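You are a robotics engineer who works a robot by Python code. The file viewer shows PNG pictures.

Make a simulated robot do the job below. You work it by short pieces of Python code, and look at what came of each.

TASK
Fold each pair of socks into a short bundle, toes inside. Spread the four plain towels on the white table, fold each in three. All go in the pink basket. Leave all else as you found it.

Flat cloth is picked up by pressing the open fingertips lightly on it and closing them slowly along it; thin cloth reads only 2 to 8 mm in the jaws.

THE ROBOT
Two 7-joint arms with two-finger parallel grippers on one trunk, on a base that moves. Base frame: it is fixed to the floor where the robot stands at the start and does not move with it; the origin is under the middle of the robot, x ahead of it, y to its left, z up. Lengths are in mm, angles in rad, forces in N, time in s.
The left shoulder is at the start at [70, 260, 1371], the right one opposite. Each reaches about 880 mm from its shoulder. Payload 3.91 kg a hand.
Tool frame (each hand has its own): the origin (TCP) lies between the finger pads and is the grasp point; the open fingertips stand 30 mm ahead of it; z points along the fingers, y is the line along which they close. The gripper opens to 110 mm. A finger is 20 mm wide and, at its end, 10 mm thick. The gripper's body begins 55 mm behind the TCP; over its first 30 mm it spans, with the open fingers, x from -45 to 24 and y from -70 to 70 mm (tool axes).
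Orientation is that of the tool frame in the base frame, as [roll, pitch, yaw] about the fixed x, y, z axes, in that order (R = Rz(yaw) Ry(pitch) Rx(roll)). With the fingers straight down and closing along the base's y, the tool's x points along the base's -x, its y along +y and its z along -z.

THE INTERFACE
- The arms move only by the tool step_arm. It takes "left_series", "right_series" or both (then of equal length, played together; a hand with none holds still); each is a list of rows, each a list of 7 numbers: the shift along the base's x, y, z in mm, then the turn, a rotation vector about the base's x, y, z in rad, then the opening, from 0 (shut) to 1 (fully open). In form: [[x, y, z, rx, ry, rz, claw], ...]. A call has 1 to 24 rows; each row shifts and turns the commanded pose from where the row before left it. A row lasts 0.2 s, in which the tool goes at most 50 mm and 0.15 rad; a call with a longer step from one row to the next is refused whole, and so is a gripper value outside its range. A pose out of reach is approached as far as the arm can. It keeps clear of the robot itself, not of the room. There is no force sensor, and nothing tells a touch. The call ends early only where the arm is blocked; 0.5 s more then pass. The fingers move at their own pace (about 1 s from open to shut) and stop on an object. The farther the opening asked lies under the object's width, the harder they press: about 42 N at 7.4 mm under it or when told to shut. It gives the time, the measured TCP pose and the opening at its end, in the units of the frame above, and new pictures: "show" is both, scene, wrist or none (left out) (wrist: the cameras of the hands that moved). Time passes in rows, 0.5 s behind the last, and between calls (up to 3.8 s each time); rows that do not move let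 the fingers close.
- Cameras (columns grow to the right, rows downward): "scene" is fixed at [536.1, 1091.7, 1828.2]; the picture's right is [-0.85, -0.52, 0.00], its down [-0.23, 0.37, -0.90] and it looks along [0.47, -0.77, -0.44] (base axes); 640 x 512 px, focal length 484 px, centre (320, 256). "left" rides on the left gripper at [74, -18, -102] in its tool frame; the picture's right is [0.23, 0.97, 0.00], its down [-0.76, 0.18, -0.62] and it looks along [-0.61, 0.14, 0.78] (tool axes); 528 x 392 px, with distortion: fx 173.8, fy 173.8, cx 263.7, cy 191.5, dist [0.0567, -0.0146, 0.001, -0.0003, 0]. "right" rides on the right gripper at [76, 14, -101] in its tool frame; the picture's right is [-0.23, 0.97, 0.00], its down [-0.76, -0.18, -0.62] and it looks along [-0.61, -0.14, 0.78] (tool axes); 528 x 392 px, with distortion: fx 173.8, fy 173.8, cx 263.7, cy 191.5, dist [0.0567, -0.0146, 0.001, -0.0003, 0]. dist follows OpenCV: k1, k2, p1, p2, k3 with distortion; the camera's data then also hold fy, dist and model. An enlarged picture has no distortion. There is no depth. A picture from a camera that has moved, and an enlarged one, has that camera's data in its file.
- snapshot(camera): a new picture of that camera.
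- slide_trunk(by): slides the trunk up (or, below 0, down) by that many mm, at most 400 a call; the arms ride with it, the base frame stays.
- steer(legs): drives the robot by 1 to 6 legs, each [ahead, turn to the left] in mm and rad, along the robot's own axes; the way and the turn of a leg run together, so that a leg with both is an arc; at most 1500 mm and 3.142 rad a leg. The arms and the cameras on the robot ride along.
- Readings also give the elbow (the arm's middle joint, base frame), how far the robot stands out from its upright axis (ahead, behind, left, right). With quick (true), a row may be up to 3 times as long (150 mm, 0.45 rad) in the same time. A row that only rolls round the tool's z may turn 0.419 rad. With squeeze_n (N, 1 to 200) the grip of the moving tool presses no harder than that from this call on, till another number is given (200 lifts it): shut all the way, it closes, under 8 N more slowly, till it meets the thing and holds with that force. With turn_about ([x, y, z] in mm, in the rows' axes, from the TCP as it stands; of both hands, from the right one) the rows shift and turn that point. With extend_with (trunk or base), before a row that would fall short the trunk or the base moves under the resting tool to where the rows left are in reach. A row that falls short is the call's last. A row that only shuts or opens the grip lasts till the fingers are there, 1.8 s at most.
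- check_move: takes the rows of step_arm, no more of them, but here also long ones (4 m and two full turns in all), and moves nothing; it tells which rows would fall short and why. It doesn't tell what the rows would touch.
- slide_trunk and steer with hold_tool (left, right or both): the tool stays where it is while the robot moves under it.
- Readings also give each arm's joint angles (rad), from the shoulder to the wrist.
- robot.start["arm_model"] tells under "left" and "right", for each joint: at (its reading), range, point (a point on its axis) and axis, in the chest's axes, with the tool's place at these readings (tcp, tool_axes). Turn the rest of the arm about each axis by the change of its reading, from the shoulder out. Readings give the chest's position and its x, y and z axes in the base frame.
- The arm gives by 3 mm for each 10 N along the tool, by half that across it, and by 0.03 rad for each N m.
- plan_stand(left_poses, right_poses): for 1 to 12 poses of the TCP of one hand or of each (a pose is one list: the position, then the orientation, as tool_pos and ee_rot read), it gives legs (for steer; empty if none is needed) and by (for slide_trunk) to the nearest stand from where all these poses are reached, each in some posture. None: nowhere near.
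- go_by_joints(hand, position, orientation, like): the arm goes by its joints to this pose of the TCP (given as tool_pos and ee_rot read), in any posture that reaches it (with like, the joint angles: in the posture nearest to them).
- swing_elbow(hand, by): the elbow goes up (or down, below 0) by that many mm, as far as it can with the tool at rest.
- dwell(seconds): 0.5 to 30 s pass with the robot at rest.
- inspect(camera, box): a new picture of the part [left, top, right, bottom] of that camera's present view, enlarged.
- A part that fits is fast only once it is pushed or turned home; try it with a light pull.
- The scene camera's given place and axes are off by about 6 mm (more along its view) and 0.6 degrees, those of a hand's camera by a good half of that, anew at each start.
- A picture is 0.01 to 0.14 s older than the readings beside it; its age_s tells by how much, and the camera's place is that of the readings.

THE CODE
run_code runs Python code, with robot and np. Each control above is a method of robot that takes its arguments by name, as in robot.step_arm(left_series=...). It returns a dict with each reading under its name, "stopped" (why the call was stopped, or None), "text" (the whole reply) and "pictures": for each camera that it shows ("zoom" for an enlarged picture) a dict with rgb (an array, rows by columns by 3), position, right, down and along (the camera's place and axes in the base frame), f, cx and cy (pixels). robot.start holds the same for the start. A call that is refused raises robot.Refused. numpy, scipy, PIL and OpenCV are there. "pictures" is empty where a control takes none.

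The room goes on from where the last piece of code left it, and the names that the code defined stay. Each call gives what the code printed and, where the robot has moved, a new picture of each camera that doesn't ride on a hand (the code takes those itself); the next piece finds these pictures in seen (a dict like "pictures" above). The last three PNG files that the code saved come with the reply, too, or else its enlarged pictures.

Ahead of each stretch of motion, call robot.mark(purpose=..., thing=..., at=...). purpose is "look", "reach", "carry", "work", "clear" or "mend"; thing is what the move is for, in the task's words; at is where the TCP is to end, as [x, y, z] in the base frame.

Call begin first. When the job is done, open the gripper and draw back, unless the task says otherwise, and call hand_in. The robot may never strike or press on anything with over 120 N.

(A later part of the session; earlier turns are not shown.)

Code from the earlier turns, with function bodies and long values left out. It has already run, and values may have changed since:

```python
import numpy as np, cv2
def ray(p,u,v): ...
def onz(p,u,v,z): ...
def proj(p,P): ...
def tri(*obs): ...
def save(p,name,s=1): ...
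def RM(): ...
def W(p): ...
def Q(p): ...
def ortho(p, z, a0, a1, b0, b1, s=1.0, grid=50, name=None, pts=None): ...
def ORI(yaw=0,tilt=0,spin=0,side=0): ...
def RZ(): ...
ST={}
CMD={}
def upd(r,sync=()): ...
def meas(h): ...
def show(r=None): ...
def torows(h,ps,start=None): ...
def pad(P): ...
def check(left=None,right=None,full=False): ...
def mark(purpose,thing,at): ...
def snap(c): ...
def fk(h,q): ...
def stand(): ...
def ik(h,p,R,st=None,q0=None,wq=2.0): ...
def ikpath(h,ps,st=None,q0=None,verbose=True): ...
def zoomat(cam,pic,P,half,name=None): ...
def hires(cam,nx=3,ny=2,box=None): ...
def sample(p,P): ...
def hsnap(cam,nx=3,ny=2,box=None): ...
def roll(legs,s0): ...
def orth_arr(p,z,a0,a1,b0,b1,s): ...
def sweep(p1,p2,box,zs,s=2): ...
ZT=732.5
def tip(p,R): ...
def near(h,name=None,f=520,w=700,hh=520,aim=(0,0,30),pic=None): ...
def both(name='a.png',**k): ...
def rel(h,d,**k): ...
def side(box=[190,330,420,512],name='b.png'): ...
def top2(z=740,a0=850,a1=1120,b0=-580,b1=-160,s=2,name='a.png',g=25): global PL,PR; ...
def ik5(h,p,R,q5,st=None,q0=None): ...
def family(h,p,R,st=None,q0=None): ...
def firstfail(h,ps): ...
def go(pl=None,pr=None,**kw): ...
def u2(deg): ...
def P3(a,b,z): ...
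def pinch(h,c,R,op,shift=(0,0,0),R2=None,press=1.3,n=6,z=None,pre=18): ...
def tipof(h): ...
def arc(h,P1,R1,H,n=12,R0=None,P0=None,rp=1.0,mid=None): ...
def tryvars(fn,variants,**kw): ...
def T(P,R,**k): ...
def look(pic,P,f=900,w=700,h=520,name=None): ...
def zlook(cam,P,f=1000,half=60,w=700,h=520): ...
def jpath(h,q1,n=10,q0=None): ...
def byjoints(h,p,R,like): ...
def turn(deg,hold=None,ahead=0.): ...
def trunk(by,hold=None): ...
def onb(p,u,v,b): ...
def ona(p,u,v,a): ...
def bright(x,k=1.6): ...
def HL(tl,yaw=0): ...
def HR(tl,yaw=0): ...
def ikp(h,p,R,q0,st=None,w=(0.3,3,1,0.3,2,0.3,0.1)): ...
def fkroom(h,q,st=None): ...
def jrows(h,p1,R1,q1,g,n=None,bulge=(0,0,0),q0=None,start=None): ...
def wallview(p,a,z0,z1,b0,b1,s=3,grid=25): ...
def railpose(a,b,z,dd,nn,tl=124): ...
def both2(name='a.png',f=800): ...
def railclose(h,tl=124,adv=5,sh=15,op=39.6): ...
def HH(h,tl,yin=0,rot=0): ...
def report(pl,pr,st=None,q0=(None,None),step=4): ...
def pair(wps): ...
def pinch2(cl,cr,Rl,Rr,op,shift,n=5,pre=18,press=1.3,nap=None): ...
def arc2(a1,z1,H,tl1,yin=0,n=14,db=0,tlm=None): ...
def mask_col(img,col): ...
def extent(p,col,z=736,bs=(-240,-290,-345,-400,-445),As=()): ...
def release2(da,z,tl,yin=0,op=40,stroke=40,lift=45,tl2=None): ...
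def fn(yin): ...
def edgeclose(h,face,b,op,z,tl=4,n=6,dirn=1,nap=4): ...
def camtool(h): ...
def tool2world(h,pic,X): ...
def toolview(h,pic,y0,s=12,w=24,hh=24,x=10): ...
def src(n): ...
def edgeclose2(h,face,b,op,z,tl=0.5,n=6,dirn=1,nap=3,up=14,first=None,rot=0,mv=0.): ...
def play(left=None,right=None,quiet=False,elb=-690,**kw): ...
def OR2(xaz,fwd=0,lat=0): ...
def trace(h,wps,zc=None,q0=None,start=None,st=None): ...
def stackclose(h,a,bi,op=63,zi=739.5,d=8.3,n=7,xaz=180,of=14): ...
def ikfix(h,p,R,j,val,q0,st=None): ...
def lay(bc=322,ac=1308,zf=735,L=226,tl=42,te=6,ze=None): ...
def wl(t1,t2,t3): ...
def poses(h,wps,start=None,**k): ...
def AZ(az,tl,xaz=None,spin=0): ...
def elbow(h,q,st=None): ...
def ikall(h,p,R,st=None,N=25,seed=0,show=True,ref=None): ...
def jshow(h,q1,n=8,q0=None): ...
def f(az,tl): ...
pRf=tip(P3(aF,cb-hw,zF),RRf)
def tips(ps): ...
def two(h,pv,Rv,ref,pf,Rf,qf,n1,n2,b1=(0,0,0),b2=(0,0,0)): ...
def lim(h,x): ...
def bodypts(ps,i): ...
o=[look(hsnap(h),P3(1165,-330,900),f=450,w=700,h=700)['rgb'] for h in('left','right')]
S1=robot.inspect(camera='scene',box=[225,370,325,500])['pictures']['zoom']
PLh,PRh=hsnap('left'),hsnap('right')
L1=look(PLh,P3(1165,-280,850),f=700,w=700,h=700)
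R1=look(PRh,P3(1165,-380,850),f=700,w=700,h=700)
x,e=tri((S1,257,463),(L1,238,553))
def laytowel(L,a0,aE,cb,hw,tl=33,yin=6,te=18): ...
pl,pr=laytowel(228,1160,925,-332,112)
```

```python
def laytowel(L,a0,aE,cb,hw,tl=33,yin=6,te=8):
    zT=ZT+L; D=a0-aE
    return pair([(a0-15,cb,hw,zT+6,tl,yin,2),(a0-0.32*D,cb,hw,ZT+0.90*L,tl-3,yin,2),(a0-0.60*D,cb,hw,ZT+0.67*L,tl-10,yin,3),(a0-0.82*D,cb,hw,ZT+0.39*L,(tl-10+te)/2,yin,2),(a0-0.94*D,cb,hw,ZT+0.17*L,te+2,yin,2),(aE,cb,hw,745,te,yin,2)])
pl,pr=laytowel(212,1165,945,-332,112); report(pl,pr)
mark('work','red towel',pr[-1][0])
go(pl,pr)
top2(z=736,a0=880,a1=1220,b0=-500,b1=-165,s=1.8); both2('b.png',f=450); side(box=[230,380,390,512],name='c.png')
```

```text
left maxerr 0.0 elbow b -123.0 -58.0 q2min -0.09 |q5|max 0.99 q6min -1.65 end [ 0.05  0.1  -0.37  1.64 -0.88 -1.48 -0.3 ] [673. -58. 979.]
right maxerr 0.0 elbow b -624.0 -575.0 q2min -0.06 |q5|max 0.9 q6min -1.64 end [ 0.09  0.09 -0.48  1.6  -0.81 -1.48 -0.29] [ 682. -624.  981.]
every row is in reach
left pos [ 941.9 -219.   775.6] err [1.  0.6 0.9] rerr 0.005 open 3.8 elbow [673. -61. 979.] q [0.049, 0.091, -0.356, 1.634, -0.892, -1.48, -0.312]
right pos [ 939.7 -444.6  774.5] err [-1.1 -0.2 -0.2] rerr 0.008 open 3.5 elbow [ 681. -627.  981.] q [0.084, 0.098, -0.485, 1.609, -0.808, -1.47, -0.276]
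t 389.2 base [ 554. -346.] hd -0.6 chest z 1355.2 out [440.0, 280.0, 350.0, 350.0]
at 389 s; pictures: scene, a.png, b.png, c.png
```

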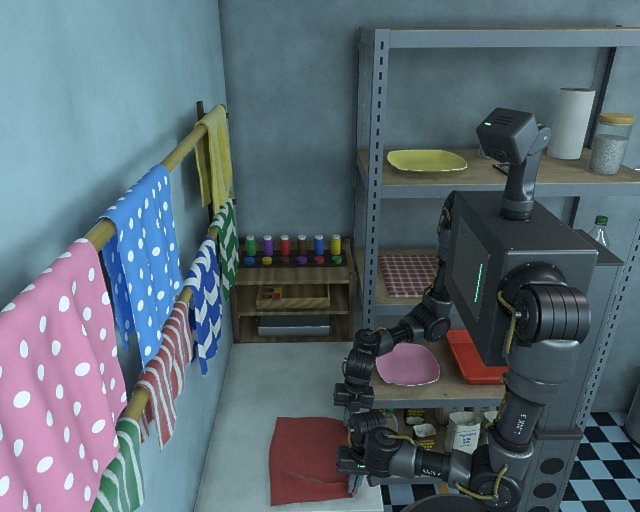

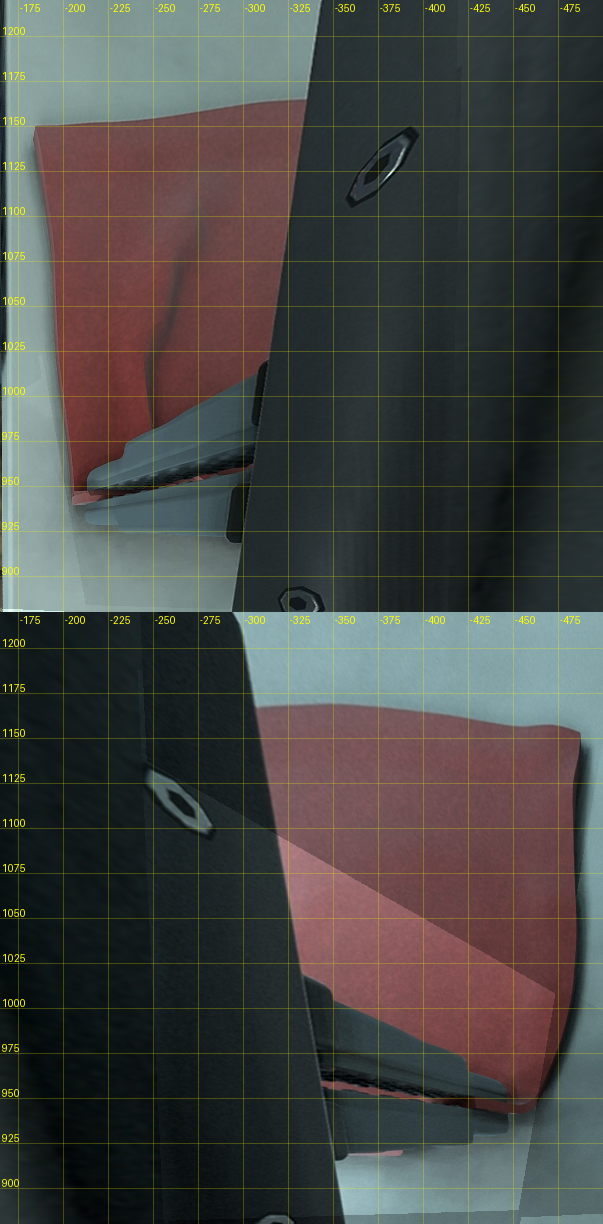

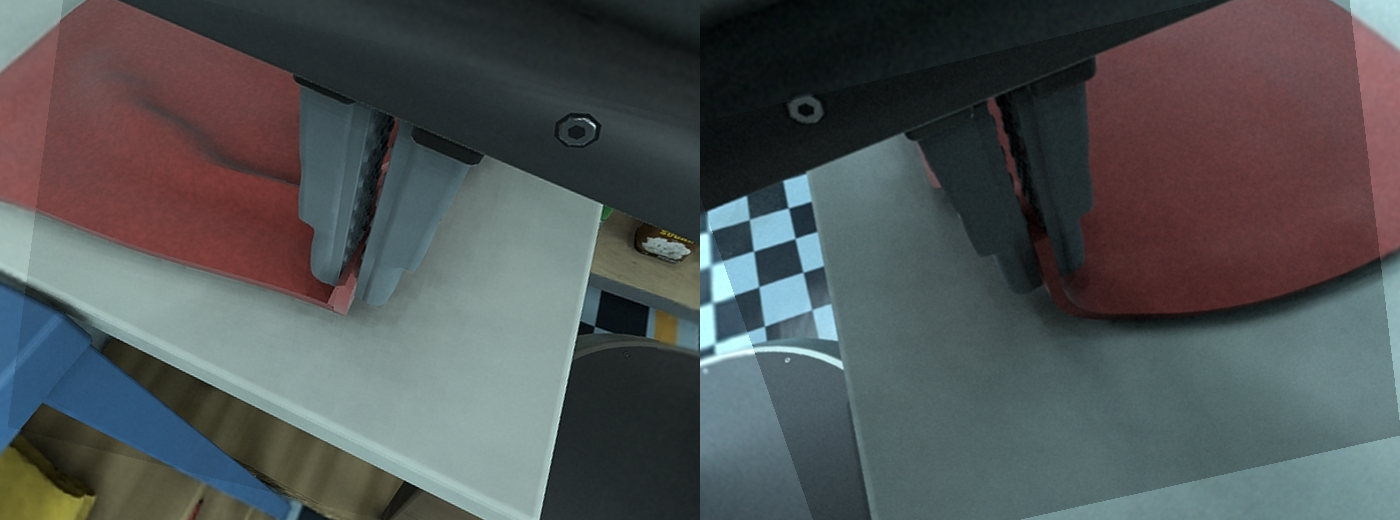

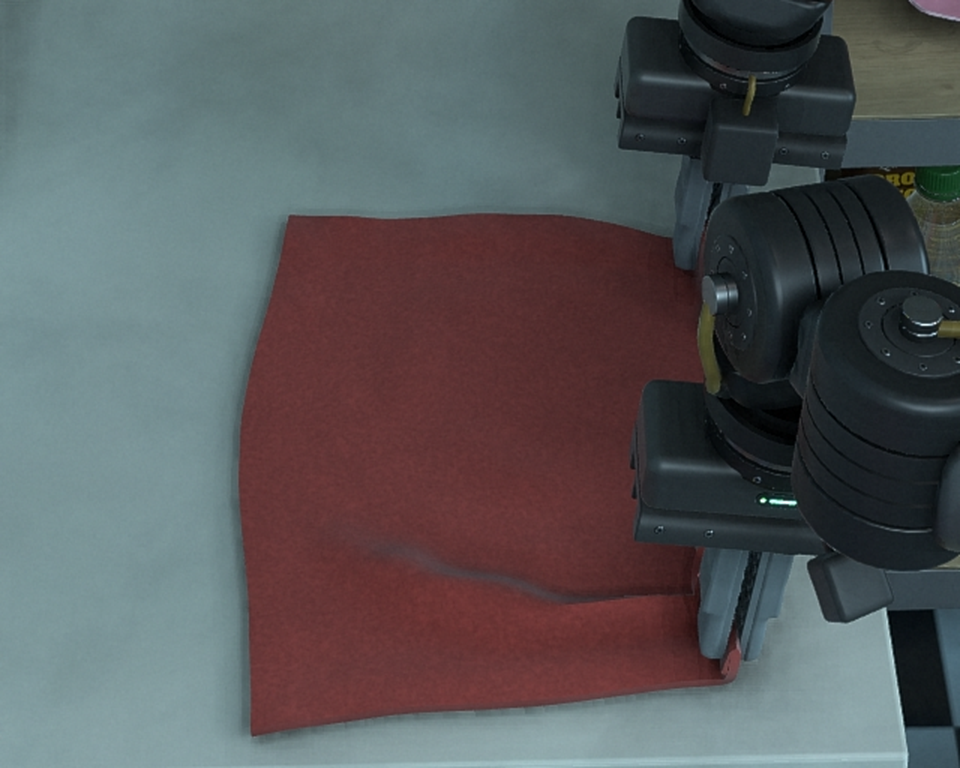

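```python
def pairw(rows):
    """rows: (centre a,b,z, half width, turn deg, (fwd,lat) left, (fwd,lat) right, n)"""
    o=[[],[]]
    for a,b,z,hw,rot,ll,lr,n in rows:
        d=u2(90+rot); c=P3(a,b,z)
        o[0].append(T(c+d*hw,OR2(90+rot,*ll),n=n)); o[1].append(T(c-d*hw,OR2(270+rot,*lr),n=n))
    return o
def trace2(rows,zc=None):
    wl_,wr_=pairw(rows); print(' left'); trace('left',wl_,zc); print(' right'); trace('right',wr_,zc)
optA=[(975,-334,830,134,8,(14,0),(12,0),3),(1030,-315,930,135,35,(28,0),(22,8),5),(1060,-255,965,135,82,(28,0),(20,22),7),(1058,-262,945,135,88,(26,0),(18,22),1),(1055,-320,920,135,90,(22,-5),(15,15),2),(1055,-385,868,135,90,(16,-14),(12,8),3),(1055,-428,812,135,90,(10,-20),(10,3),2),(1055,-452,745,135,90,(5,-22),(6,0),3)]
optB=[(975,-338,830,134,8,(14,0),(12,0),3),(1030,-375,930,135,35,(28,-10),(22,0),5),(1060,-430,965,135,82,(28,-25),(20,0),7),(1058,-425,945,135,88,(26,-25),(18,0),1),(1055,-368,920,135,90,(22,-16),(15,6),2),(1055,-303,868,135,90,(16,-8),(12,14),3),(1055,-260,812,135,90,(10,-4),(10,20),2),(1055,-236,745,135,90,(5,0),(6,22),3)]
trace2(optA); print(); trace2(optB)
```

```text
left
   [ 956. -201.  830.] [-0.06 -0.08 -0.1   1.95 -0.89 -1.71 -0.47] err 0.0 [ 635. -117.  977.] 
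   [ 953. -204.  930.] [-0.12 -0.08 -0.16  2.3  -0.86 -1.79 -0.07] err 0.0 [ 613. -122.  978.] CAM
   [ 926. -236.  965.] [-0.14 -0.19 -0.23  2.4  -0.9  -1.95  0.8 ] err 0.0 [ 605. -164.  985.] CAM
   [ 923. -257.  945.] [-0.12 -0.18 -0.29  2.31 -0.96 -1.95  1.06] err 0.0 [ 611. -160.  984.] 
   [ 920. -320.  920.] [-0.08 -0.21 -0.39  2.15 -0.99 -1.9   1.28] err 0.0 [ 625. -174.  986.] 
   [ 920. -385.  868.] [-0.01 -0.18 -0.47  1.9  -0.98 -1.66  1.45] err 0.0 [ 649. -166.  985.] 
   [ 920. -428.  812.] [ 0.09 -0.11 -0.59  1.65 -0.85 -1.38  1.5 ] err 0.0 [ 684. -145.  985.] 
   [ 920. -452.  745.] [ 0.18 -0.09 -0.72  1.34 -0.68 -1.12  1.42] err 0.0 [ 716. -141.  991.] 
 right
   [ 994. -467.  830.] [ 0.08 -0.12 -0.12  1.78 -0.94 -1.74 -0.67] err 0.0 [ 683. -556.  984.] 
   [1107. -426.  930.] [ 0.34 -0.28  0.05  1.7  -1.07 -1.74 -1.14] err 0.0 [ 773. -503. 1023.] 
   [1194. -274.  965.] [ 0.76 -0.24 -0.29  1.08 -1.02 -1.28 -1.52] err 0.0 [ 895. -510. 1110.] 
   [1193. -267.  945.] [ 0.78 -0.22 -0.35  0.99 -0.98 -1.2  -1.62] err 0.0 [ 901. -514. 1116.] 
   [1190. -320.  920.] [ 0.79 -0.17 -0.34  0.97 -1.07 -1.26 -1.64] err 0.0 [ 905. -534. 1114.] 
   [1190. -385.  868.] [ 0.78 -0.08 -0.42  0.88 -1.02 -1.23 -1.72] err 0.0 [ 907. -566. 1109.] 
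   [1190. -428.  812.] [ 0.8  -0.03 -0.55  0.72 -0.84 -1.11 -1.86] err 0.0 [ 910. -580. 1111.] 
   [1190. -452.  745.] [ 0.87 -0.17 -0.38  0.2  -0.25 -0.96 -2.55] err 0.3 [ 924. -531. 1139.] 

 left
   [ 956. -205.  830.] [-0.05 -0.07 -0.12  1.95 -0.89 -1.71 -0.45] err 0.0 [ 636. -116.  977.] 
   [ 953. -264.  930.] [-0.13 -0.16 -0.2   2.26 -0.84 -1.69 -0.07] err 0.0 [ 608. -149.  982.] 
   [ 929. -393.  960.] [-0.07 -0.21 -0.49  2.18 -0.8  -1.67  1.03] err 0.0 [ 628. -178.  987.] 
   [ 926. -411.  965.] [-0.03 -0.18 -0.56  2.16 -0.79 -1.65  1.25] err 0.0 [ 641. -170.  986.] 
   [ 922. -394.  932.] [-0.04 -0.15 -0.55  2.11 -0.76 -1.66  1.32] err 0.0 [ 637. -158.  983.] 
   [ 920. -325.  885.] [-0.1  -0.13 -0.41  2.08 -0.74 -1.73  1.13] err 0.0 [ 618. -145.  980.] 
   [ 920. -282.  840.] [-0.1  -0.09 -0.32  1.99 -0.74 -1.7   1.04] err 0.0 [ 616. -129.  978.] 
   [ 920. -244.  767.] [-0.05  0.01 -0.34  1.76 -0.72 -1.6   1.07] err 0.0 [638. -90. 976.] 
 right
   [ 994. -471.  830.] [ 0.08 -0.12 -0.11  1.79 -0.95 -1.74 -0.69] err 0.0 [ 682. -555.  984.] 
   [1107. -486.  930.] [ 0.34 -0.22  0.07  1.75 -1.06 -1.81 -1.18] err 0.0 [ 774. -528. 1017.] 
   [1194. -449.  965.] [ 0.68 -0.2   0.02  1.3  -1.26 -1.77 -1.7 ] err 0.0 [ 880. -534. 1086.] 
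   [1193. -430.  945.] [ 0.71 -0.16 -0.11  1.19 -1.23 -1.68 -1.72] err 0.0 [ 889. -544. 1093.] 
   [1190. -368.  920.] [ 0.75 -0.17 -0.27  1.04 -1.07 -1.47 -1.74] err 0.0 [ 897. -537. 1104.] 
   [1190. -303.  868.] [ 0.8  -0.2  -0.43  0.76 -0.79 -1.15 -1.88] err 0.0 [ 905. -519. 1119.] 
   [1190. -260.  812.] [ 0.9  -0.36 -0.22  0.23 -0.32 -0.86 -2.44] err 0.3 [ 917. -469. 1160.] 
   [1190. -236.  745.] [ 0.81 -0.37 -0.12  0.2  -0.21 -0.72 -2.62] err 43.8 [ 898. -467. 1136.]
at 389 s; pictures: none, as the robot has not moved
```

```python
optA=[(985,-334,830,133,10,(20,0),(12,0),3),(1045,-320,915,134,40,(32,-4),(22,8),5),(1060,-262,962,134,82,(32,-4),(22,22),7),(1055,-262,948,134,88,(30,-2),(20,22),2),(1050,-320,922,134,90,(24,-6),(17,15),2),(1048,-385,870,134,90,(17,-14),(15,8),3),(1048,-428,812,134,90,(11,-19),(14,3),2),(1048,-452,746,134,90,(6,-20),(12,0),3)]
wl_,wr_=pairw(optA); pl,pr=poses('left',wl_),poses('right',wr_); print(len(pl),len(pr))
def sync2(wl_,wr_):
    """give both hands the same number of rows per waypoint"""
    sl,sr=CMD['left'],CMD['right']; PL_,PR_=[],[]
    for a,b in zip(wl_,wr_):
        n=max(len(poses('left',[a],start=sl)),len(poses('right',[b],start=sr)))
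        x=poses('left',[dict(a,n=n)],start=sl); y=poses('right',[dict(b,n=n)],start=sr); PL_+=x; PR_+=y; sl,sr=x[-1],y[-1]
    return PL_,PR_
pl,pr=sync2(wl_,wr_); print(len(pl)); report(pl,pr)
print(np.linalg.norm(tips(pl)-tips(pr),axis=1).round())
idx=np.unique(np.round(np.linspace(0,len(pl)-1,24)).astype(int))
print(robot.check_move(left_series=torows('left',[pl[i] for i in idx]),right_series=torows('right',[pr[i] for i in idx]))['text'][:500])
```

```text
27 27
27
left maxerr 0.0 elbow b -142.0 -34.0 q2min -0.1 |q5|max 0.88 q6min -1.88 end [ 0.16 -0.09 -0.75  1.37 -0.6  -1.17  1.39] [ 708. -142.  989.]
right maxerr 0.0 elbow b -602.0 -524.0 q2min -0.19 |q5|max 1.15 q6min -1.73 end [ 0.79 -0.02 -0.78  0.54 -0.64 -0.89 -1.92] [ 906. -577. 1106.]
[237. 251. 266. 261. 258. 259. 262. 268. 260. 254. 251. 251. 254. 260.
 268. 268. 268. 268. 268. 268. 268. 268. 268. 268. 268. 268. 268.]
every row is in reach
at 389 s; pictures: scene
```

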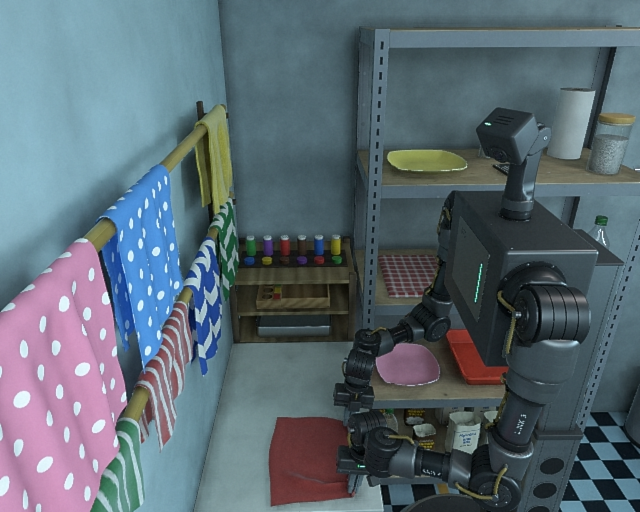

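```python
mark('work','red towel',pr[-1][0])
go(pl[:15],pr[:15])
side(box=[220,340,400,512],name='c.png')
```

```text
every row is in reach
left pos [ 913.  -240.9  987.6] err [1.5 0.7 0.2] rerr 0.004 open 3.8 elbow [616. -92. 976.] q [-0.099, 0.012, -0.401, 2.403, -0.761, -1.829, 0.949]
right pos [1180.7 -291.2  987.6] err [-1.5 -0.  -0.4] rerr 0.006 open 3.5 elbow [ 887. -517. 1098.] q [0.717, -0.213, -0.302, 1.155, -1.012, -1.276, -1.506]
t 392.9 base [ 554. -346.] hd -0.6 chest z 1355.5 out [680.0, 280.0, 320.0, 330.0]
at 393 s; pictures: scene, c.png
```

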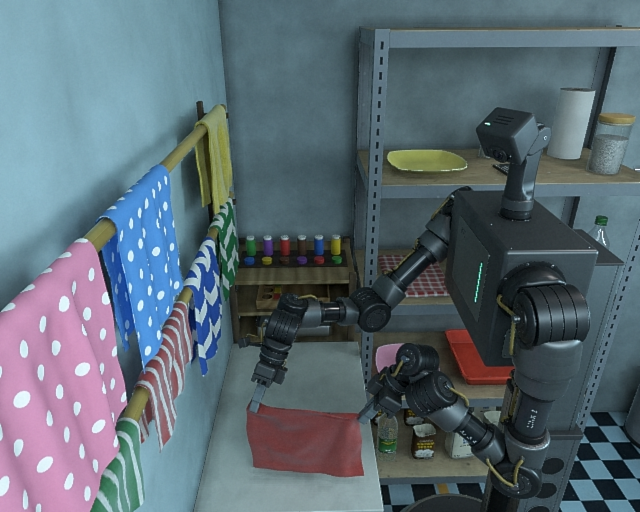

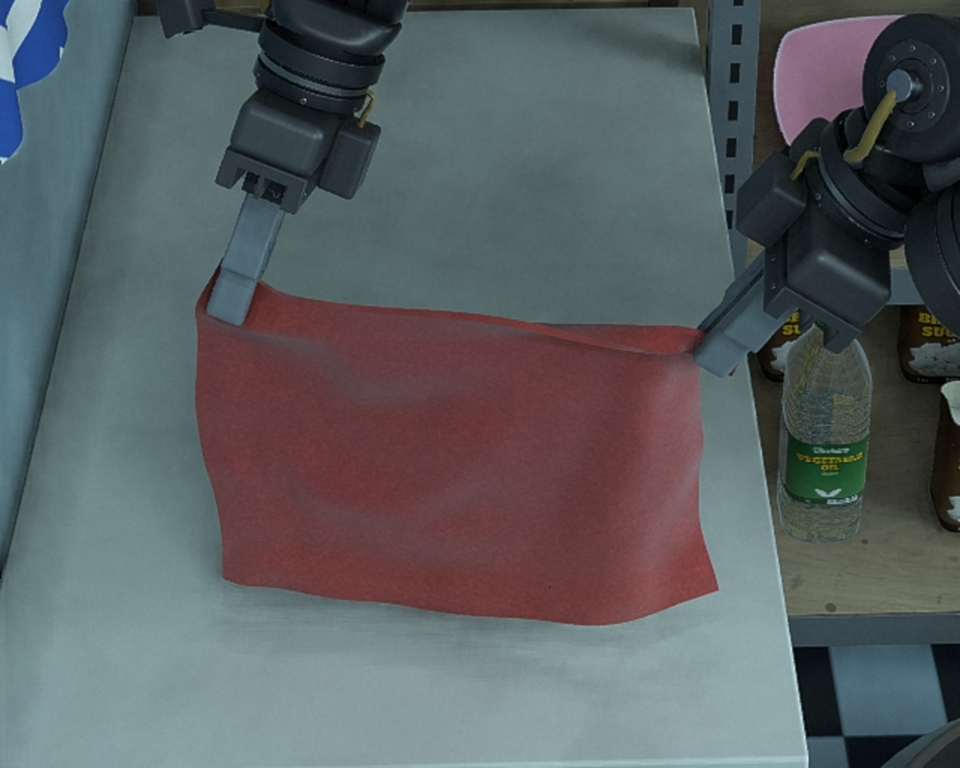

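```python
go(pl[15:],pr[15:])
side(box=[220,370,400,512],name='c.png'); both2('b.png',f=450)
```

```text
every row is in reach
left pos [ 911.8 -441.2  774.6] err [0.7 0.6 0.5] rerr 0.006 open 3.8 elbow [ 717. -136.  990.] q [0.19, -0.079, -0.792, 1.372, -0.632, -1.155, 1.459]
right pos [1174.9 -451.3  775.4] err [-0.9  0.7  0.1] rerr 0.004 open 3.5 elbow [ 904. -579. 1101.] q [0.777, -0.014, -0.747, 0.576, -0.639, -0.922, -1.944]
t 400.1 base [ 554. -346.] hd -0.6 chest z 1354.7 out [700.0, 280.0, 320.0, 330.0]
at 400 s; pictures: scene, c.png, b.png
```

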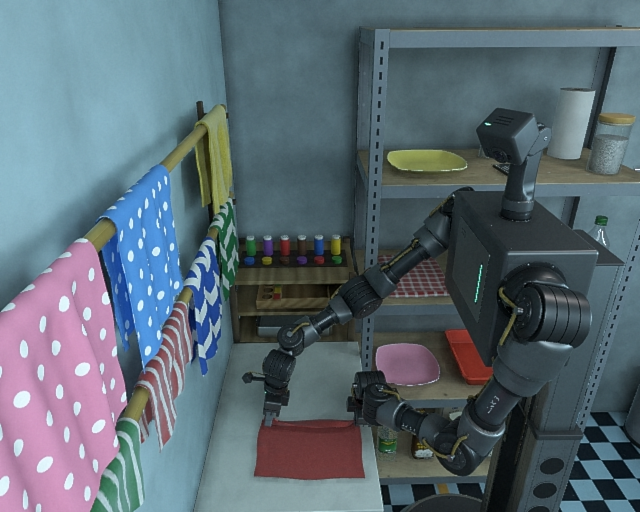

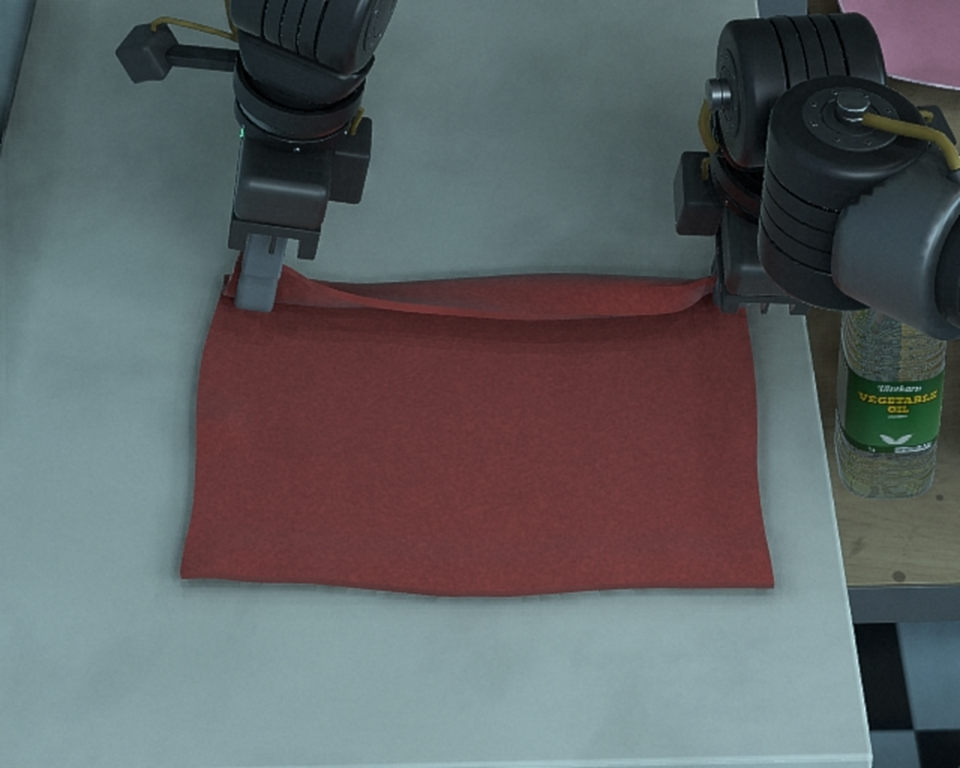

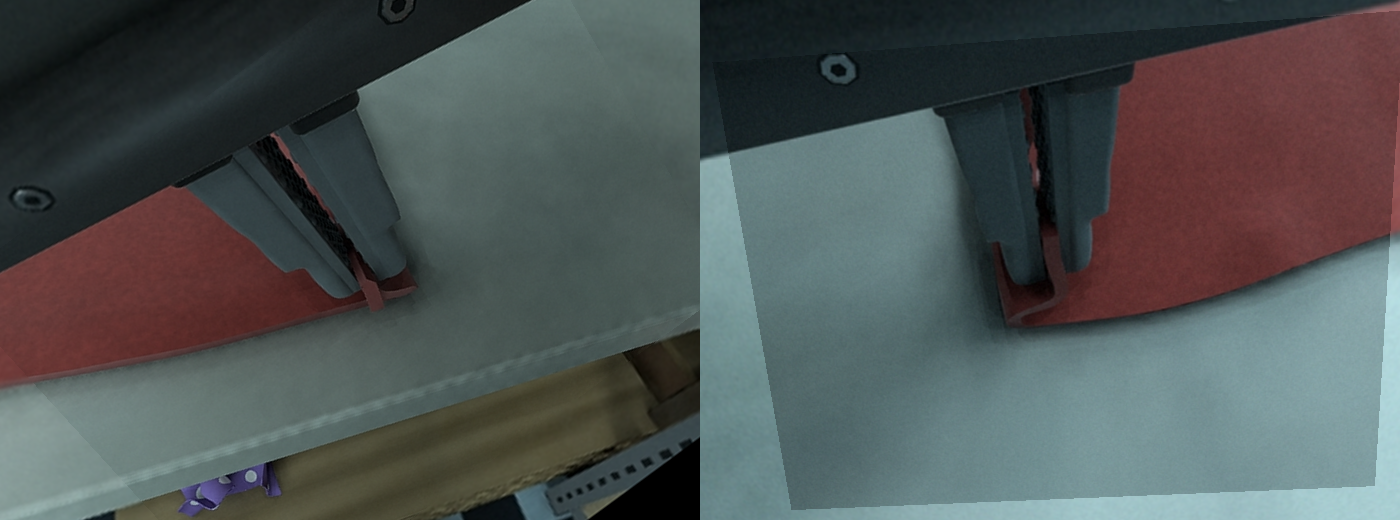

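```python
S1=robot.inspect(camera='scene',box=[220,370,400,512])['pictures']['zoom']
for u,v in((182,577),(773,587),(480,596),(480,274)): print(Q(onz(S1,u/1.5,v/1.5,735)).round(),end=' ')
wl_,wr_=pairw([(1048,-478,758,135,90,(6,-20),(12,0),2),(1048,-503,748,135,90,(6,-20),(12,0),2)])
pl,pr=sync2(wl_,wr_); report(pl,pr); r=check(pl,pr)
```

```text
[1198. -281.  735.] [ 903. -269.  735.] [1049. -267.  735.] [1049. -483.  735.] left maxerr 0.0 elbow b -173.0 -147.0 q2min -0.17 |q5|max 0.63 q6min -1.18 end [ 0.25 -0.17 -0.89  1.24 -0.53 -1.13  1.46] [ 735. -173. 1002.]
right maxerr 0.0 elbow b -619.0 -592.0 q2min 0.01 |q5|max 0.72 q6min -0.96 end [ 0.76  0.08 -0.72  0.66 -0.71 -0.92 -1.94] [ 898. -619. 1095.]
every row is in reach
at 400 s; pictures: scene, 1316_zoom.png
```

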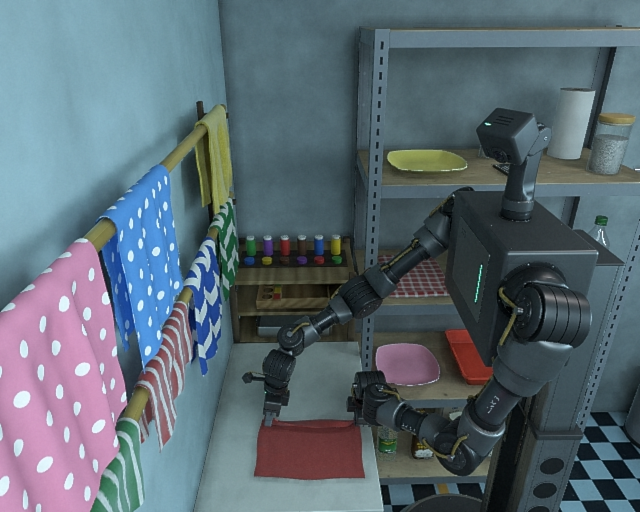

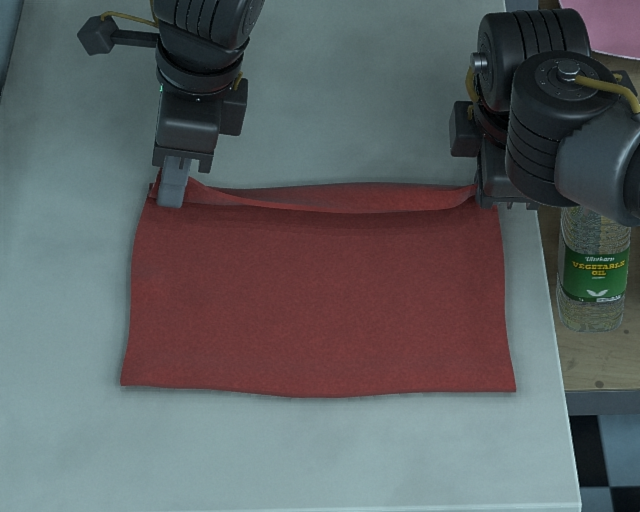

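```python
wl_,wr_=pairw([(1048,-474,754,135,90,(6,-18),(12,3),2),(1048,-492,745,135,90,(6,-16),(12,6),2)])
pl,pr=sync2(wl_,wr_); go(pl,pr)
side(box=[220,370,400,512],name='c.png'); both2('b.png',f=450)
```

```text
every row is in reach
left pos [ 911.3 -482.   775. ] err [1.3 1.7 1.3] rerr 0.004 open 3.8 elbow [ 783. -162. 1019.] q [0.4, -0.131, -1.075, 1.197, -0.737, -1.079, 1.845]
right pos [1175.4 -494.4  774.6] err [-1.4  0.7  0.4] rerr 0.002 open 3.5 elbow [ 896. -623. 1093.] q [0.742, 0.096, -0.663, 0.653, -0.744, -0.831, -1.941]
t 402.1 base [ 554. -346.] hd -0.6 chest z 1355.4 out [700.0, 280.0, 320.0, 360.0]
at 402 s; pictures: scene, c.png, b.png
```

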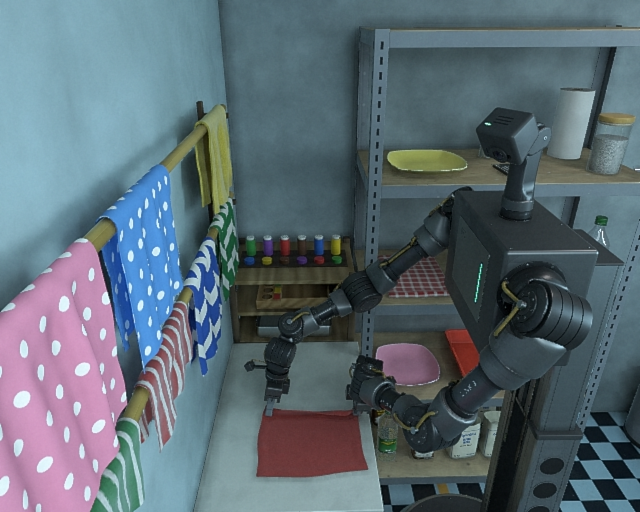

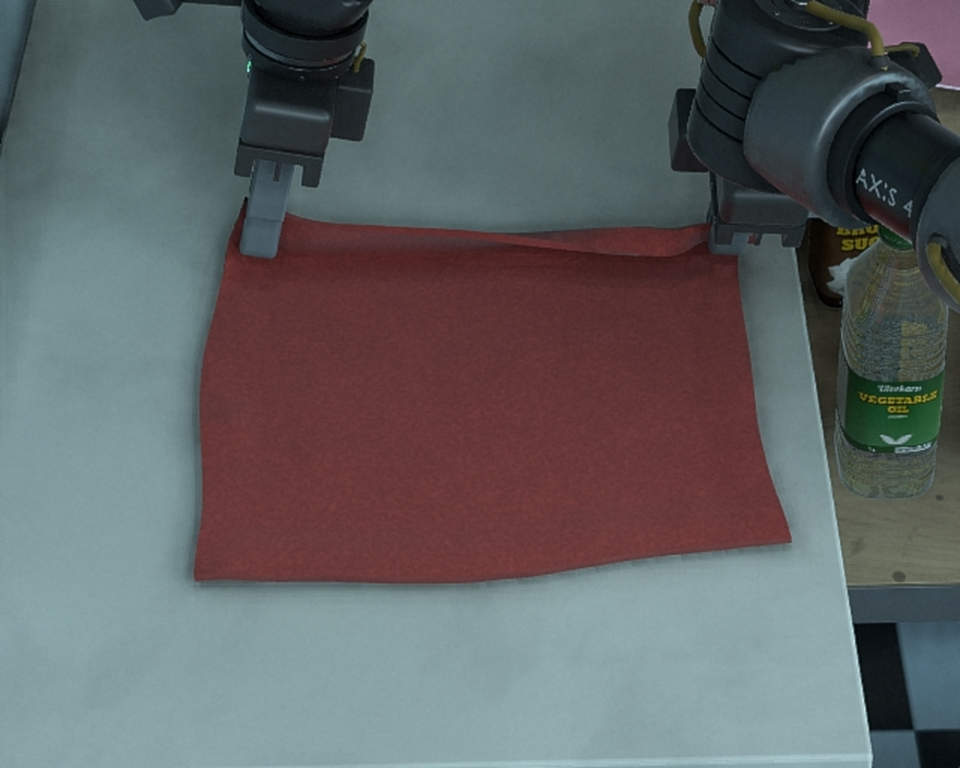

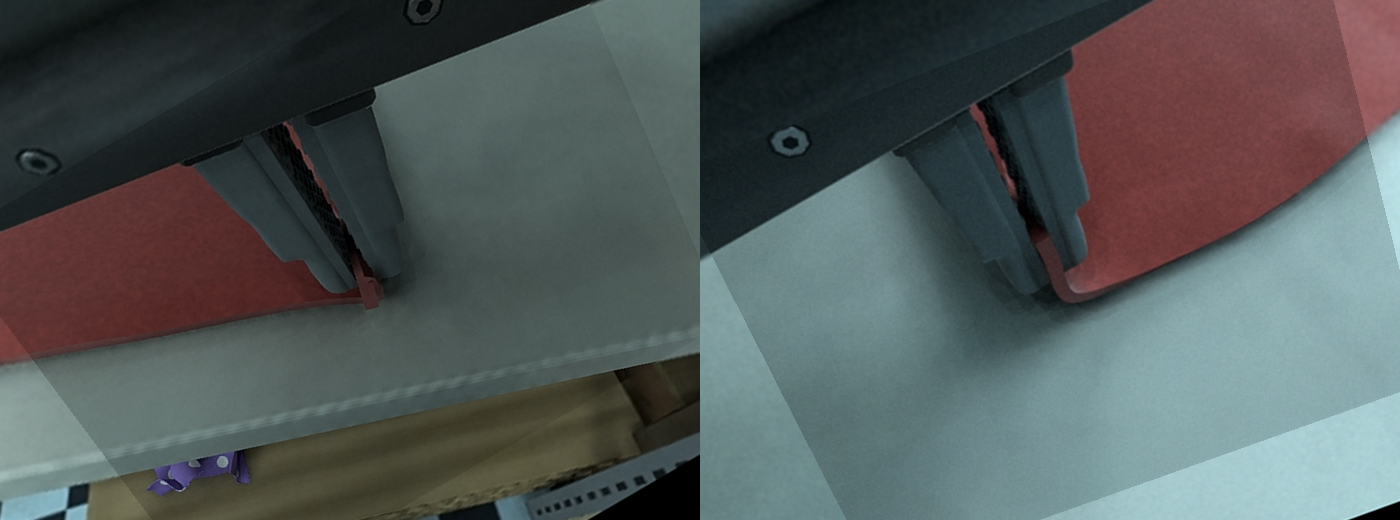

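```python
mark('clear','red towel',[930,-400,830])
rows=[(1048,-497,745,135,90,(6,-16),(12,6),1,0.16),(1048,-511,745,135,90,(6,-16),(12,6),2,0.36),(1048,-540,744,135,90,(6,-19),(12,6),2,0.36),(1046,-535,785,133,90,(8,-19),(12,6),2,0.42)]
wl_,wr_=pairw([r[:-1] for r in rows])
for a,b,r in zip(wl_,wr_,rows): a['g']=b['g']=r[-1]
pl,pr=sync2(wl_,wr_); report(pl,pr); go(pl,pr)
S1=side(box=[220,370,400,512],name='c.png')
ortho(S1,735,860,1240,-580,-230,2.4,25,name='a.png')
```

```text
left maxerr 0.0 elbow b -198.0 -168.0 q2min -0.23 |q5|max 0.72 q6min -1.13 end [ 0.41 -0.2  -1.07  1.23 -0.72 -1.13  1.87] [ 783. -187. 1026.]
right maxerr 0.0 elbow b -667.0 -624.0 q2min 0.09 |q5|max 0.96 q6min -0.92 end [ 0.72  0.2  -0.57  0.86 -0.96 -0.92 -1.81] [ 886. -667. 1091.]
every row is in reach
left pos [ 909.7 -524.2  814. ] err [0.6 1.1 0.9] rerr 0.001 open 46.1 elbow [ 848. -186. 1065.] q [0.642, -0.187, -1.388, 1.199, -0.887, -0.908, 2.36]
right pos [1171.8 -537.6  813.8] err [-1.   0.5 -0.4] rerr 0.003 open 46.4 elbow [ 885. -667. 1088.] q [0.707, 0.204, -0.55, 0.874, -0.967, -0.935, -1.815]
t 405.9 base [ 554. -346.] hd -0.6 chest z 1355.0 out [690.0, 280.0, 330.0, 400.0]
at 406 s; pictures: scene, c.png, a.png
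```

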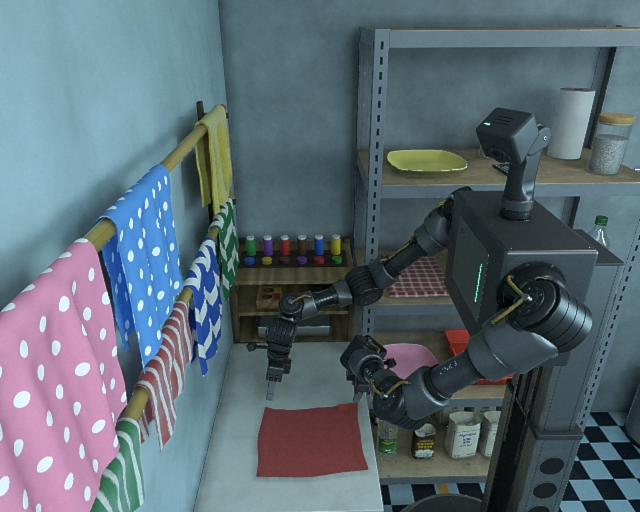

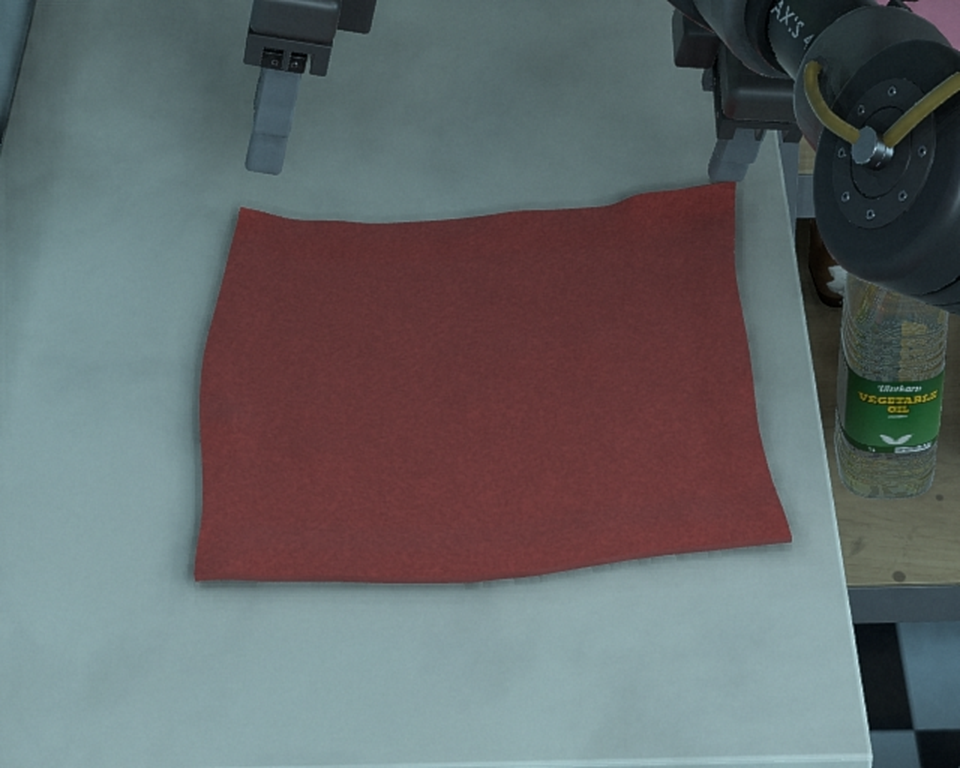

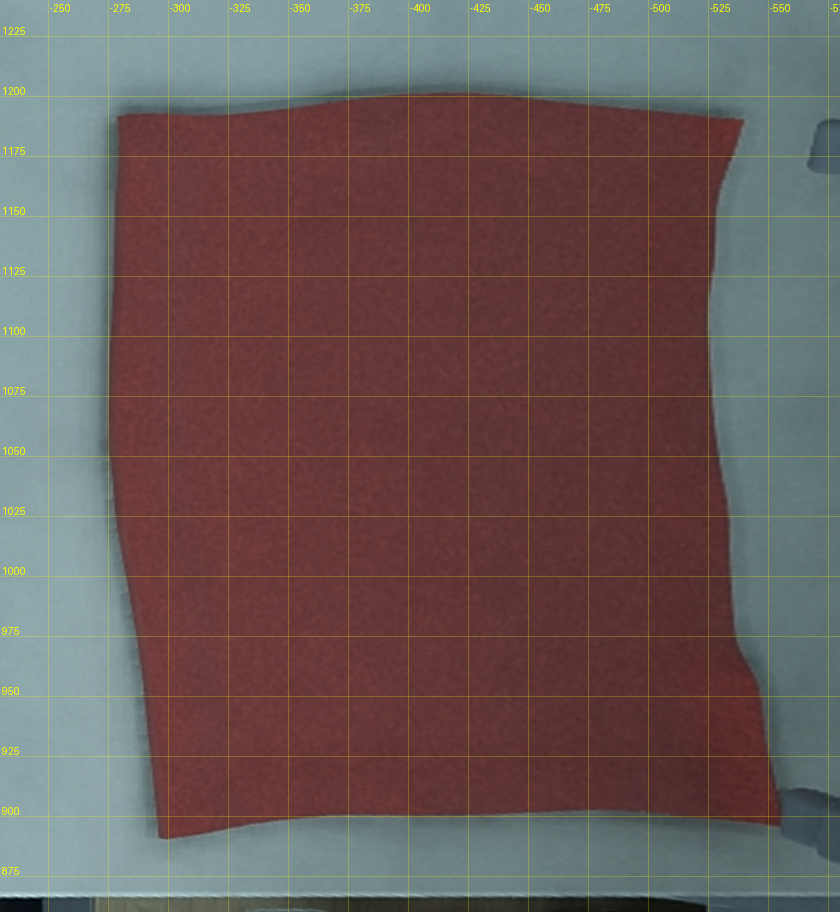

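```python
def edgepose(h,face,b,op,z,tl,dirn,rot=0):
    R=HH(h,tl,0,rot); y=R.apply([0,1,0]); y=y*np.sign(y[0])*dirn; return P3(face,b,z)+y*op/2,R
cl,Rl=edgepose('left',932,-307,46,760,1.5,-1); cr,Rr=edgepose('right',937,-519,46,760,1.5,-1)
wl_=[T([915,-400,800],OR2(140,8,-8),n=6),T(cl,Rl,g=46/110,n=7)]
wr_=[T([1080,-525,805],OR2(320,8,4),n=6),T(cr,Rr,g=46/110,n=7)]
pl,pr=sync2(wl_,wr_); report(pl,pr); r=check(pl,pr)
print([np.linalg.norm(bodypts(pl,i)[:,None]-bodypts(pr,i)[None],axis=2).min().round() for i in range(len(pl))])
```

```text
left maxerr 0.0 elbow b -174.0 -76.0 q2min -0.15 |q5|max 1.34 q6min -0.91 end [ 0.89  0.11 -1.72  1.51 -1.27 -0.69  1.35] [ 918.  -76. 1112.]
right maxerr 0.0 elbow b -668.0 -551.0 q2min -0.16 |q5|max 1.44 q6min -1.73 end [-0.03 -0.15  0.14  1.7  -1.23 -1.72 -0.5 ] [ 640. -552.  980.]
every row is in reach
[np.float64(155.0), np.float64(144.0), np.float64(136.0), np.float64(131.0), np.float64(129.0), np.float64(129.0), np.float64(119.0), np.float64(112.0), np.float64(107.0), np.float64(106.0), np.float64(108.0), np.float64(114.0), np.float64(122.0)]
at 406 s; pictures: scene
```

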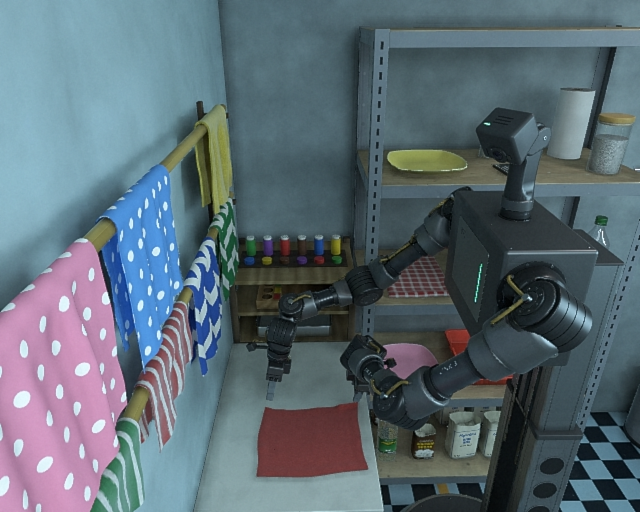

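```python
cl,Rl=edgepose('left',932,-307,46,785,1.5,-1); pL=tip(cl,Rl)
s=ikall('left',pL,Rl,N=8,ref=[0,-.2,-.2,1.8,-.3,-1.7,-1.0]); qL=min(s,key=lambda q:np.abs(q-np.array([0,-.2,-.2,1.8,-.3,-1.7,-1.0])).sum())
jshow('left',qL,8)
pl=jrows('left',pL,Rl,qL,46/110); report(pl,None)
```

```text
[ 0.01 -0.07 -0.51  1.7  -0.44 -1.74 -0.61] [ 656. -129.  979.]
     [ 0.86  0.12 -1.59  1.57 -1.44 -0.73  1.41] [ 913.  -72. 1106.]
     [ 0.03 -0.03 -0.64  1.72 -0.12 -1.74 -0.81] [ 662. -113.  978.]
   [ 913. -536.  786.] [ 0.13 -0.32 -0.94] wrist [ 884. -465.  992.] elb [ 849. -188. 1065.]
   [ 916. -541.  799.] [ 0.16 -0.35 -0.92] wrist [ 880. -465. 1002.] elb [ 829. -181. 1049.]
   [ 924. -535.  809.] [ 0.2  -0.35 -0.92] wrist [ 881. -459. 1011.] elb [ 808. -175. 1034.]
   [ 934. -518.  815.] [ 0.22 -0.32 -0.92] wrist [ 885. -447. 1017.] elb [ 785. -168. 1021.]
   [ 941. -491.  815.] [ 0.23 -0.28 -0.93] wrist [ 891. -430. 1020.] elb [ 762. -161. 1009.]
   [ 945. -454.  811.] [ 0.22 -0.22 -0.95] wrist [ 897. -407. 1021.] elb [ 737. -153.  998.]
   [ 941. -410.  803.] [ 0.18 -0.14 -0.97] wrist [ 902. -378. 1017.] elb [ 711. -145.  990.]
   [ 930. -360.  794.] [ 0.12 -0.07 -0.99] wrist [ 904. -345. 1012.] elb [ 684. -137.  984.]
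   [ 909. -307.  784.] [ 0.03 -0.   -1.  ] wrist [ 903. -307. 1004.] elb [ 656. -129.  979.]
left maxerr 0.0 elbow b -185.0 -83.0 q2min -0.18 |q5|max 1.26 q6min -0.89 end [ 1.01  0.09 -1.84  1.6  -1.26 -0.6   1.51] [ 943.  -83. 1145.]
at 406 s; pictures: none, as the robot has not moved
```

```python
mark('reach','red towel',tip(P3(909,-307,734),Rl))
byjoints('left',pL,Rl,qL)
cl,Rl=edgepose('left',932,-307,46,752,1.5,-1); cr,Rr=edgepose('right',937,-519,46,752,1.5,-1)
pr=poses('right',[T([1060,-525,800],OR2(318,8,4),n=6),T(cr,Rr,g=46/110,n=7)]); pl=poses('left',[dict(n=len(pr)-3),T(cl,Rl,n=3)])
go(pl,pr)
both2('b.png',f=600); top2(z=735.5,a0=860,a1=1000,b0=-570,b1=-260,s=3)
```

```text
Traceback (most recent call last):
  File "code188", line 2, in <module>
    byjoints('left',pL,Rl,qL)
    ~~~~~~~~^^^^^^^^^^^^^^^^^
  File "code45", line 3, in byjoints
    r=robot.go_by_joints(hand=h,position=[float(x) for x in W(p)],orientation=[float(x) for x in (RZ()*R).as_euler('xyz')],like=[float(x) for x in like])
Refused: it found no way there; nothing moved
at 406 s; pictures: scene
```

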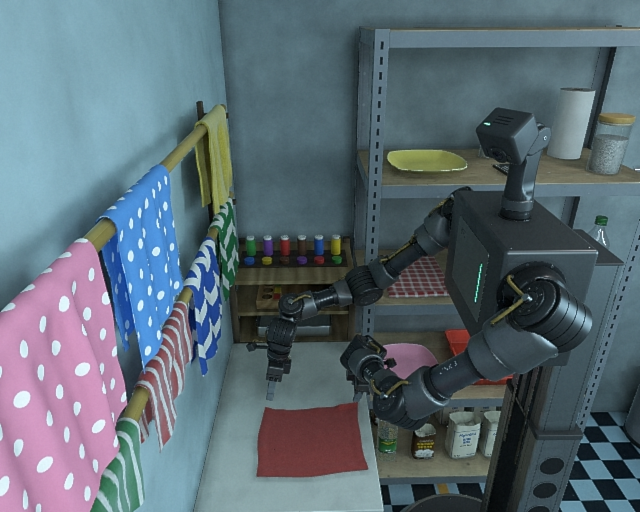

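```python
cl,Rl=edgepose('left',932,-307,46,752,1.5,-1)
for via in [[T([915,-430,775],OR2(175,2,-5),n=4)],[T([930,-400,770],OR2(170,-6,0),n=4)],[T([900,-420,790],OR2(160,-5,5),n=5)],[T([940,-380,770],OR2(180,0,10),n=4)]]:
    pl=poses('left',via+[T(cl,Rl,g=46/110,n=8)]); report(pl,None); check(pl,None)
q=np.array(ST['left_joint angles']); P,R=CMD['left'][:2]
for v in np.arange(2.3,0.2,-0.3):
    q,e=ikfix('left',P,R,6,v,q); print(q.round(2),round(e,1),elbow('left',q).round())
```

```text
left maxerr 0.0 elbow b -179.0 -73.0 q2min -0.17 |q5|max 1.37 q6min -0.95 end [ 0.84  0.12 -1.65  1.47 -1.28 -0.73  1.28] [ 906.  -73. 1099.]
every row is in reach
left maxerr 0.0 elbow b -181.0 -73.0 q2min -0.17 |q5|max 1.44 q6min -0.89 end [ 0.84  0.12 -1.66  1.47 -1.28 -0.72  1.29] [ 907.  -73. 1100.]
every row is in reach
left maxerr 0.0 elbow b -219.0 -95.0 q2min -0.27 |q5|max 1.44 q6min -0.91 end [ 1.02  0.06 -1.99  1.51 -1.09 -0.55  1.45] [ 944.  -95. 1147.]
every row is in reach
left maxerr 0.1 elbow b -209.0 -95.0 q2min -0.24 |q5|max 1.44 q6min -0.99 end [ 1.03  0.06 -1.99  1.51 -1.08 -0.54  1.46] [ 944.  -95. 1148.]
every row is in reach
[ 0.61 -0.18 -1.34  1.2  -0.87 -0.94  2.3 ] 0.0 [ 841. -185. 1058.]
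[ 0.46 -0.19 -1.14  1.22 -0.79 -1.09  2.  ] 0.0 [ 800. -186. 1033.]
[ 0.34 -0.21 -1.    1.25 -0.63 -1.19  1.7 ] 0.0 [ 763. -191. 1017.]
[ 0.24 -0.24 -0.91  1.29 -0.42 -1.25  1.4 ] 0.0 [ 731. -200. 1009.]
[ 0.17 -0.28 -0.87  1.3  -0.18 -1.28  1.1 ] 0.0 [ 704. -211. 1006.]
[ 0.11 -0.32 -0.83  1.31  0.08 -1.28  0.8 ] 0.0 [ 683. -227. 1008.]
[ 0.06 -0.39 -0.79  1.29  0.33 -1.26  0.5 ] 0.0 [ 669. -244. 1013.]
at 406 s; pictures: scene
```

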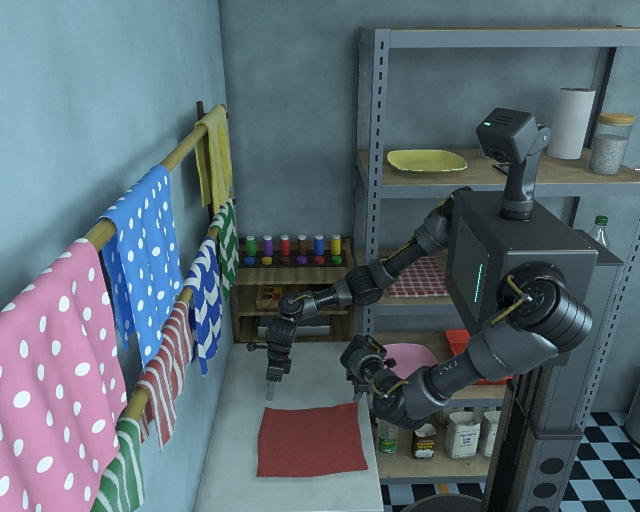

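```python
pl,pr=sync2([T([918,-425,795],OR2(165,8,-20),n=4)],[T([1095,-525,800],OR2(330,9,4),n=4)])
go(pl,pr)
cl,Rl=edgepose('left',932,-307,46,775,1.5,-1); pL=tip(cl,Rl)
qL=np.array([0.03,-0.03,-0.6,1.68,-0.2,-1.70,-0.8])
jshow('left',qL,4)
try: byjoints('left',pL,Rl,qL)
except robot.Refused as e: print('refused',e)
```

```text
every row is in reach
left pos [ 914.1 -414.3  824.6] err [0.1 0.5 1.7] rerr 0.005 open 46.1 elbow [ 869.  -73. 1064.] q [0.686, 0.112, -1.417, 1.574, -1.004, -0.866, 2.288]
right pos [1090.1 -526.   829.3] err [-0.2  1.1 -0.3] rerr 0.006 open 46.4 elbow [ 814. -633. 1028.] q [0.449, 0.084, -0.129, 1.253, -1.328, -1.374, -1.187]
t 407.9 base [ 554. -346.] hd -0.6 chest z 1354.3 out [600.0, 280.0, 330.0, 340.0]
   [ 918. -427.  797.] [ 0.13 -0.34 -0.93] wrist [ 889. -352. 1002.] elb [ 871.  -76. 1064.]
   [ 947. -459.  823.] [ 0.28 -0.39 -0.88] wrist [ 887. -374. 1016.] elb [ 825.  -87. 1031.]
   [ 972. -437.  828.] [ 0.35 -0.29 -0.89] wrist [ 895. -373. 1024.] elb [ 775.  -98. 1005.]
   [ 966. -378.  807.] [ 0.27 -0.13 -0.95] wrist [ 906. -349. 1017.] elb [ 721. -107.  987.]
   [ 915. -304.  774.] [ 0.03  0.   -1.  ] wrist [ 908. -304.  993.] elb [ 663. -115.  978.]
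left pos [ 908.3 -307.   804.8] err [0. 0. 0.] rerr 0.000 open 46.1 elbow [ 662. -113.  978.] q [0.03, -0.03, -0.623, 1.682, -0.192, -1.705, -0.754]
right pos [1089.4 -525.5  829.4] err [-1.   1.6 -0.2] rerr 0.006 open 46.4 elbow [ 813. -633. 1028.] q [0.447, 0.086, -0.133, 1.253, -1.323, -1.372, -1.189]
t 412.2 base [ 554. -346.] hd -0.6 chest z 1355.1 out [600.0, 280.0, 330.0, 340.0]
at 412 s; pictures: scene
```

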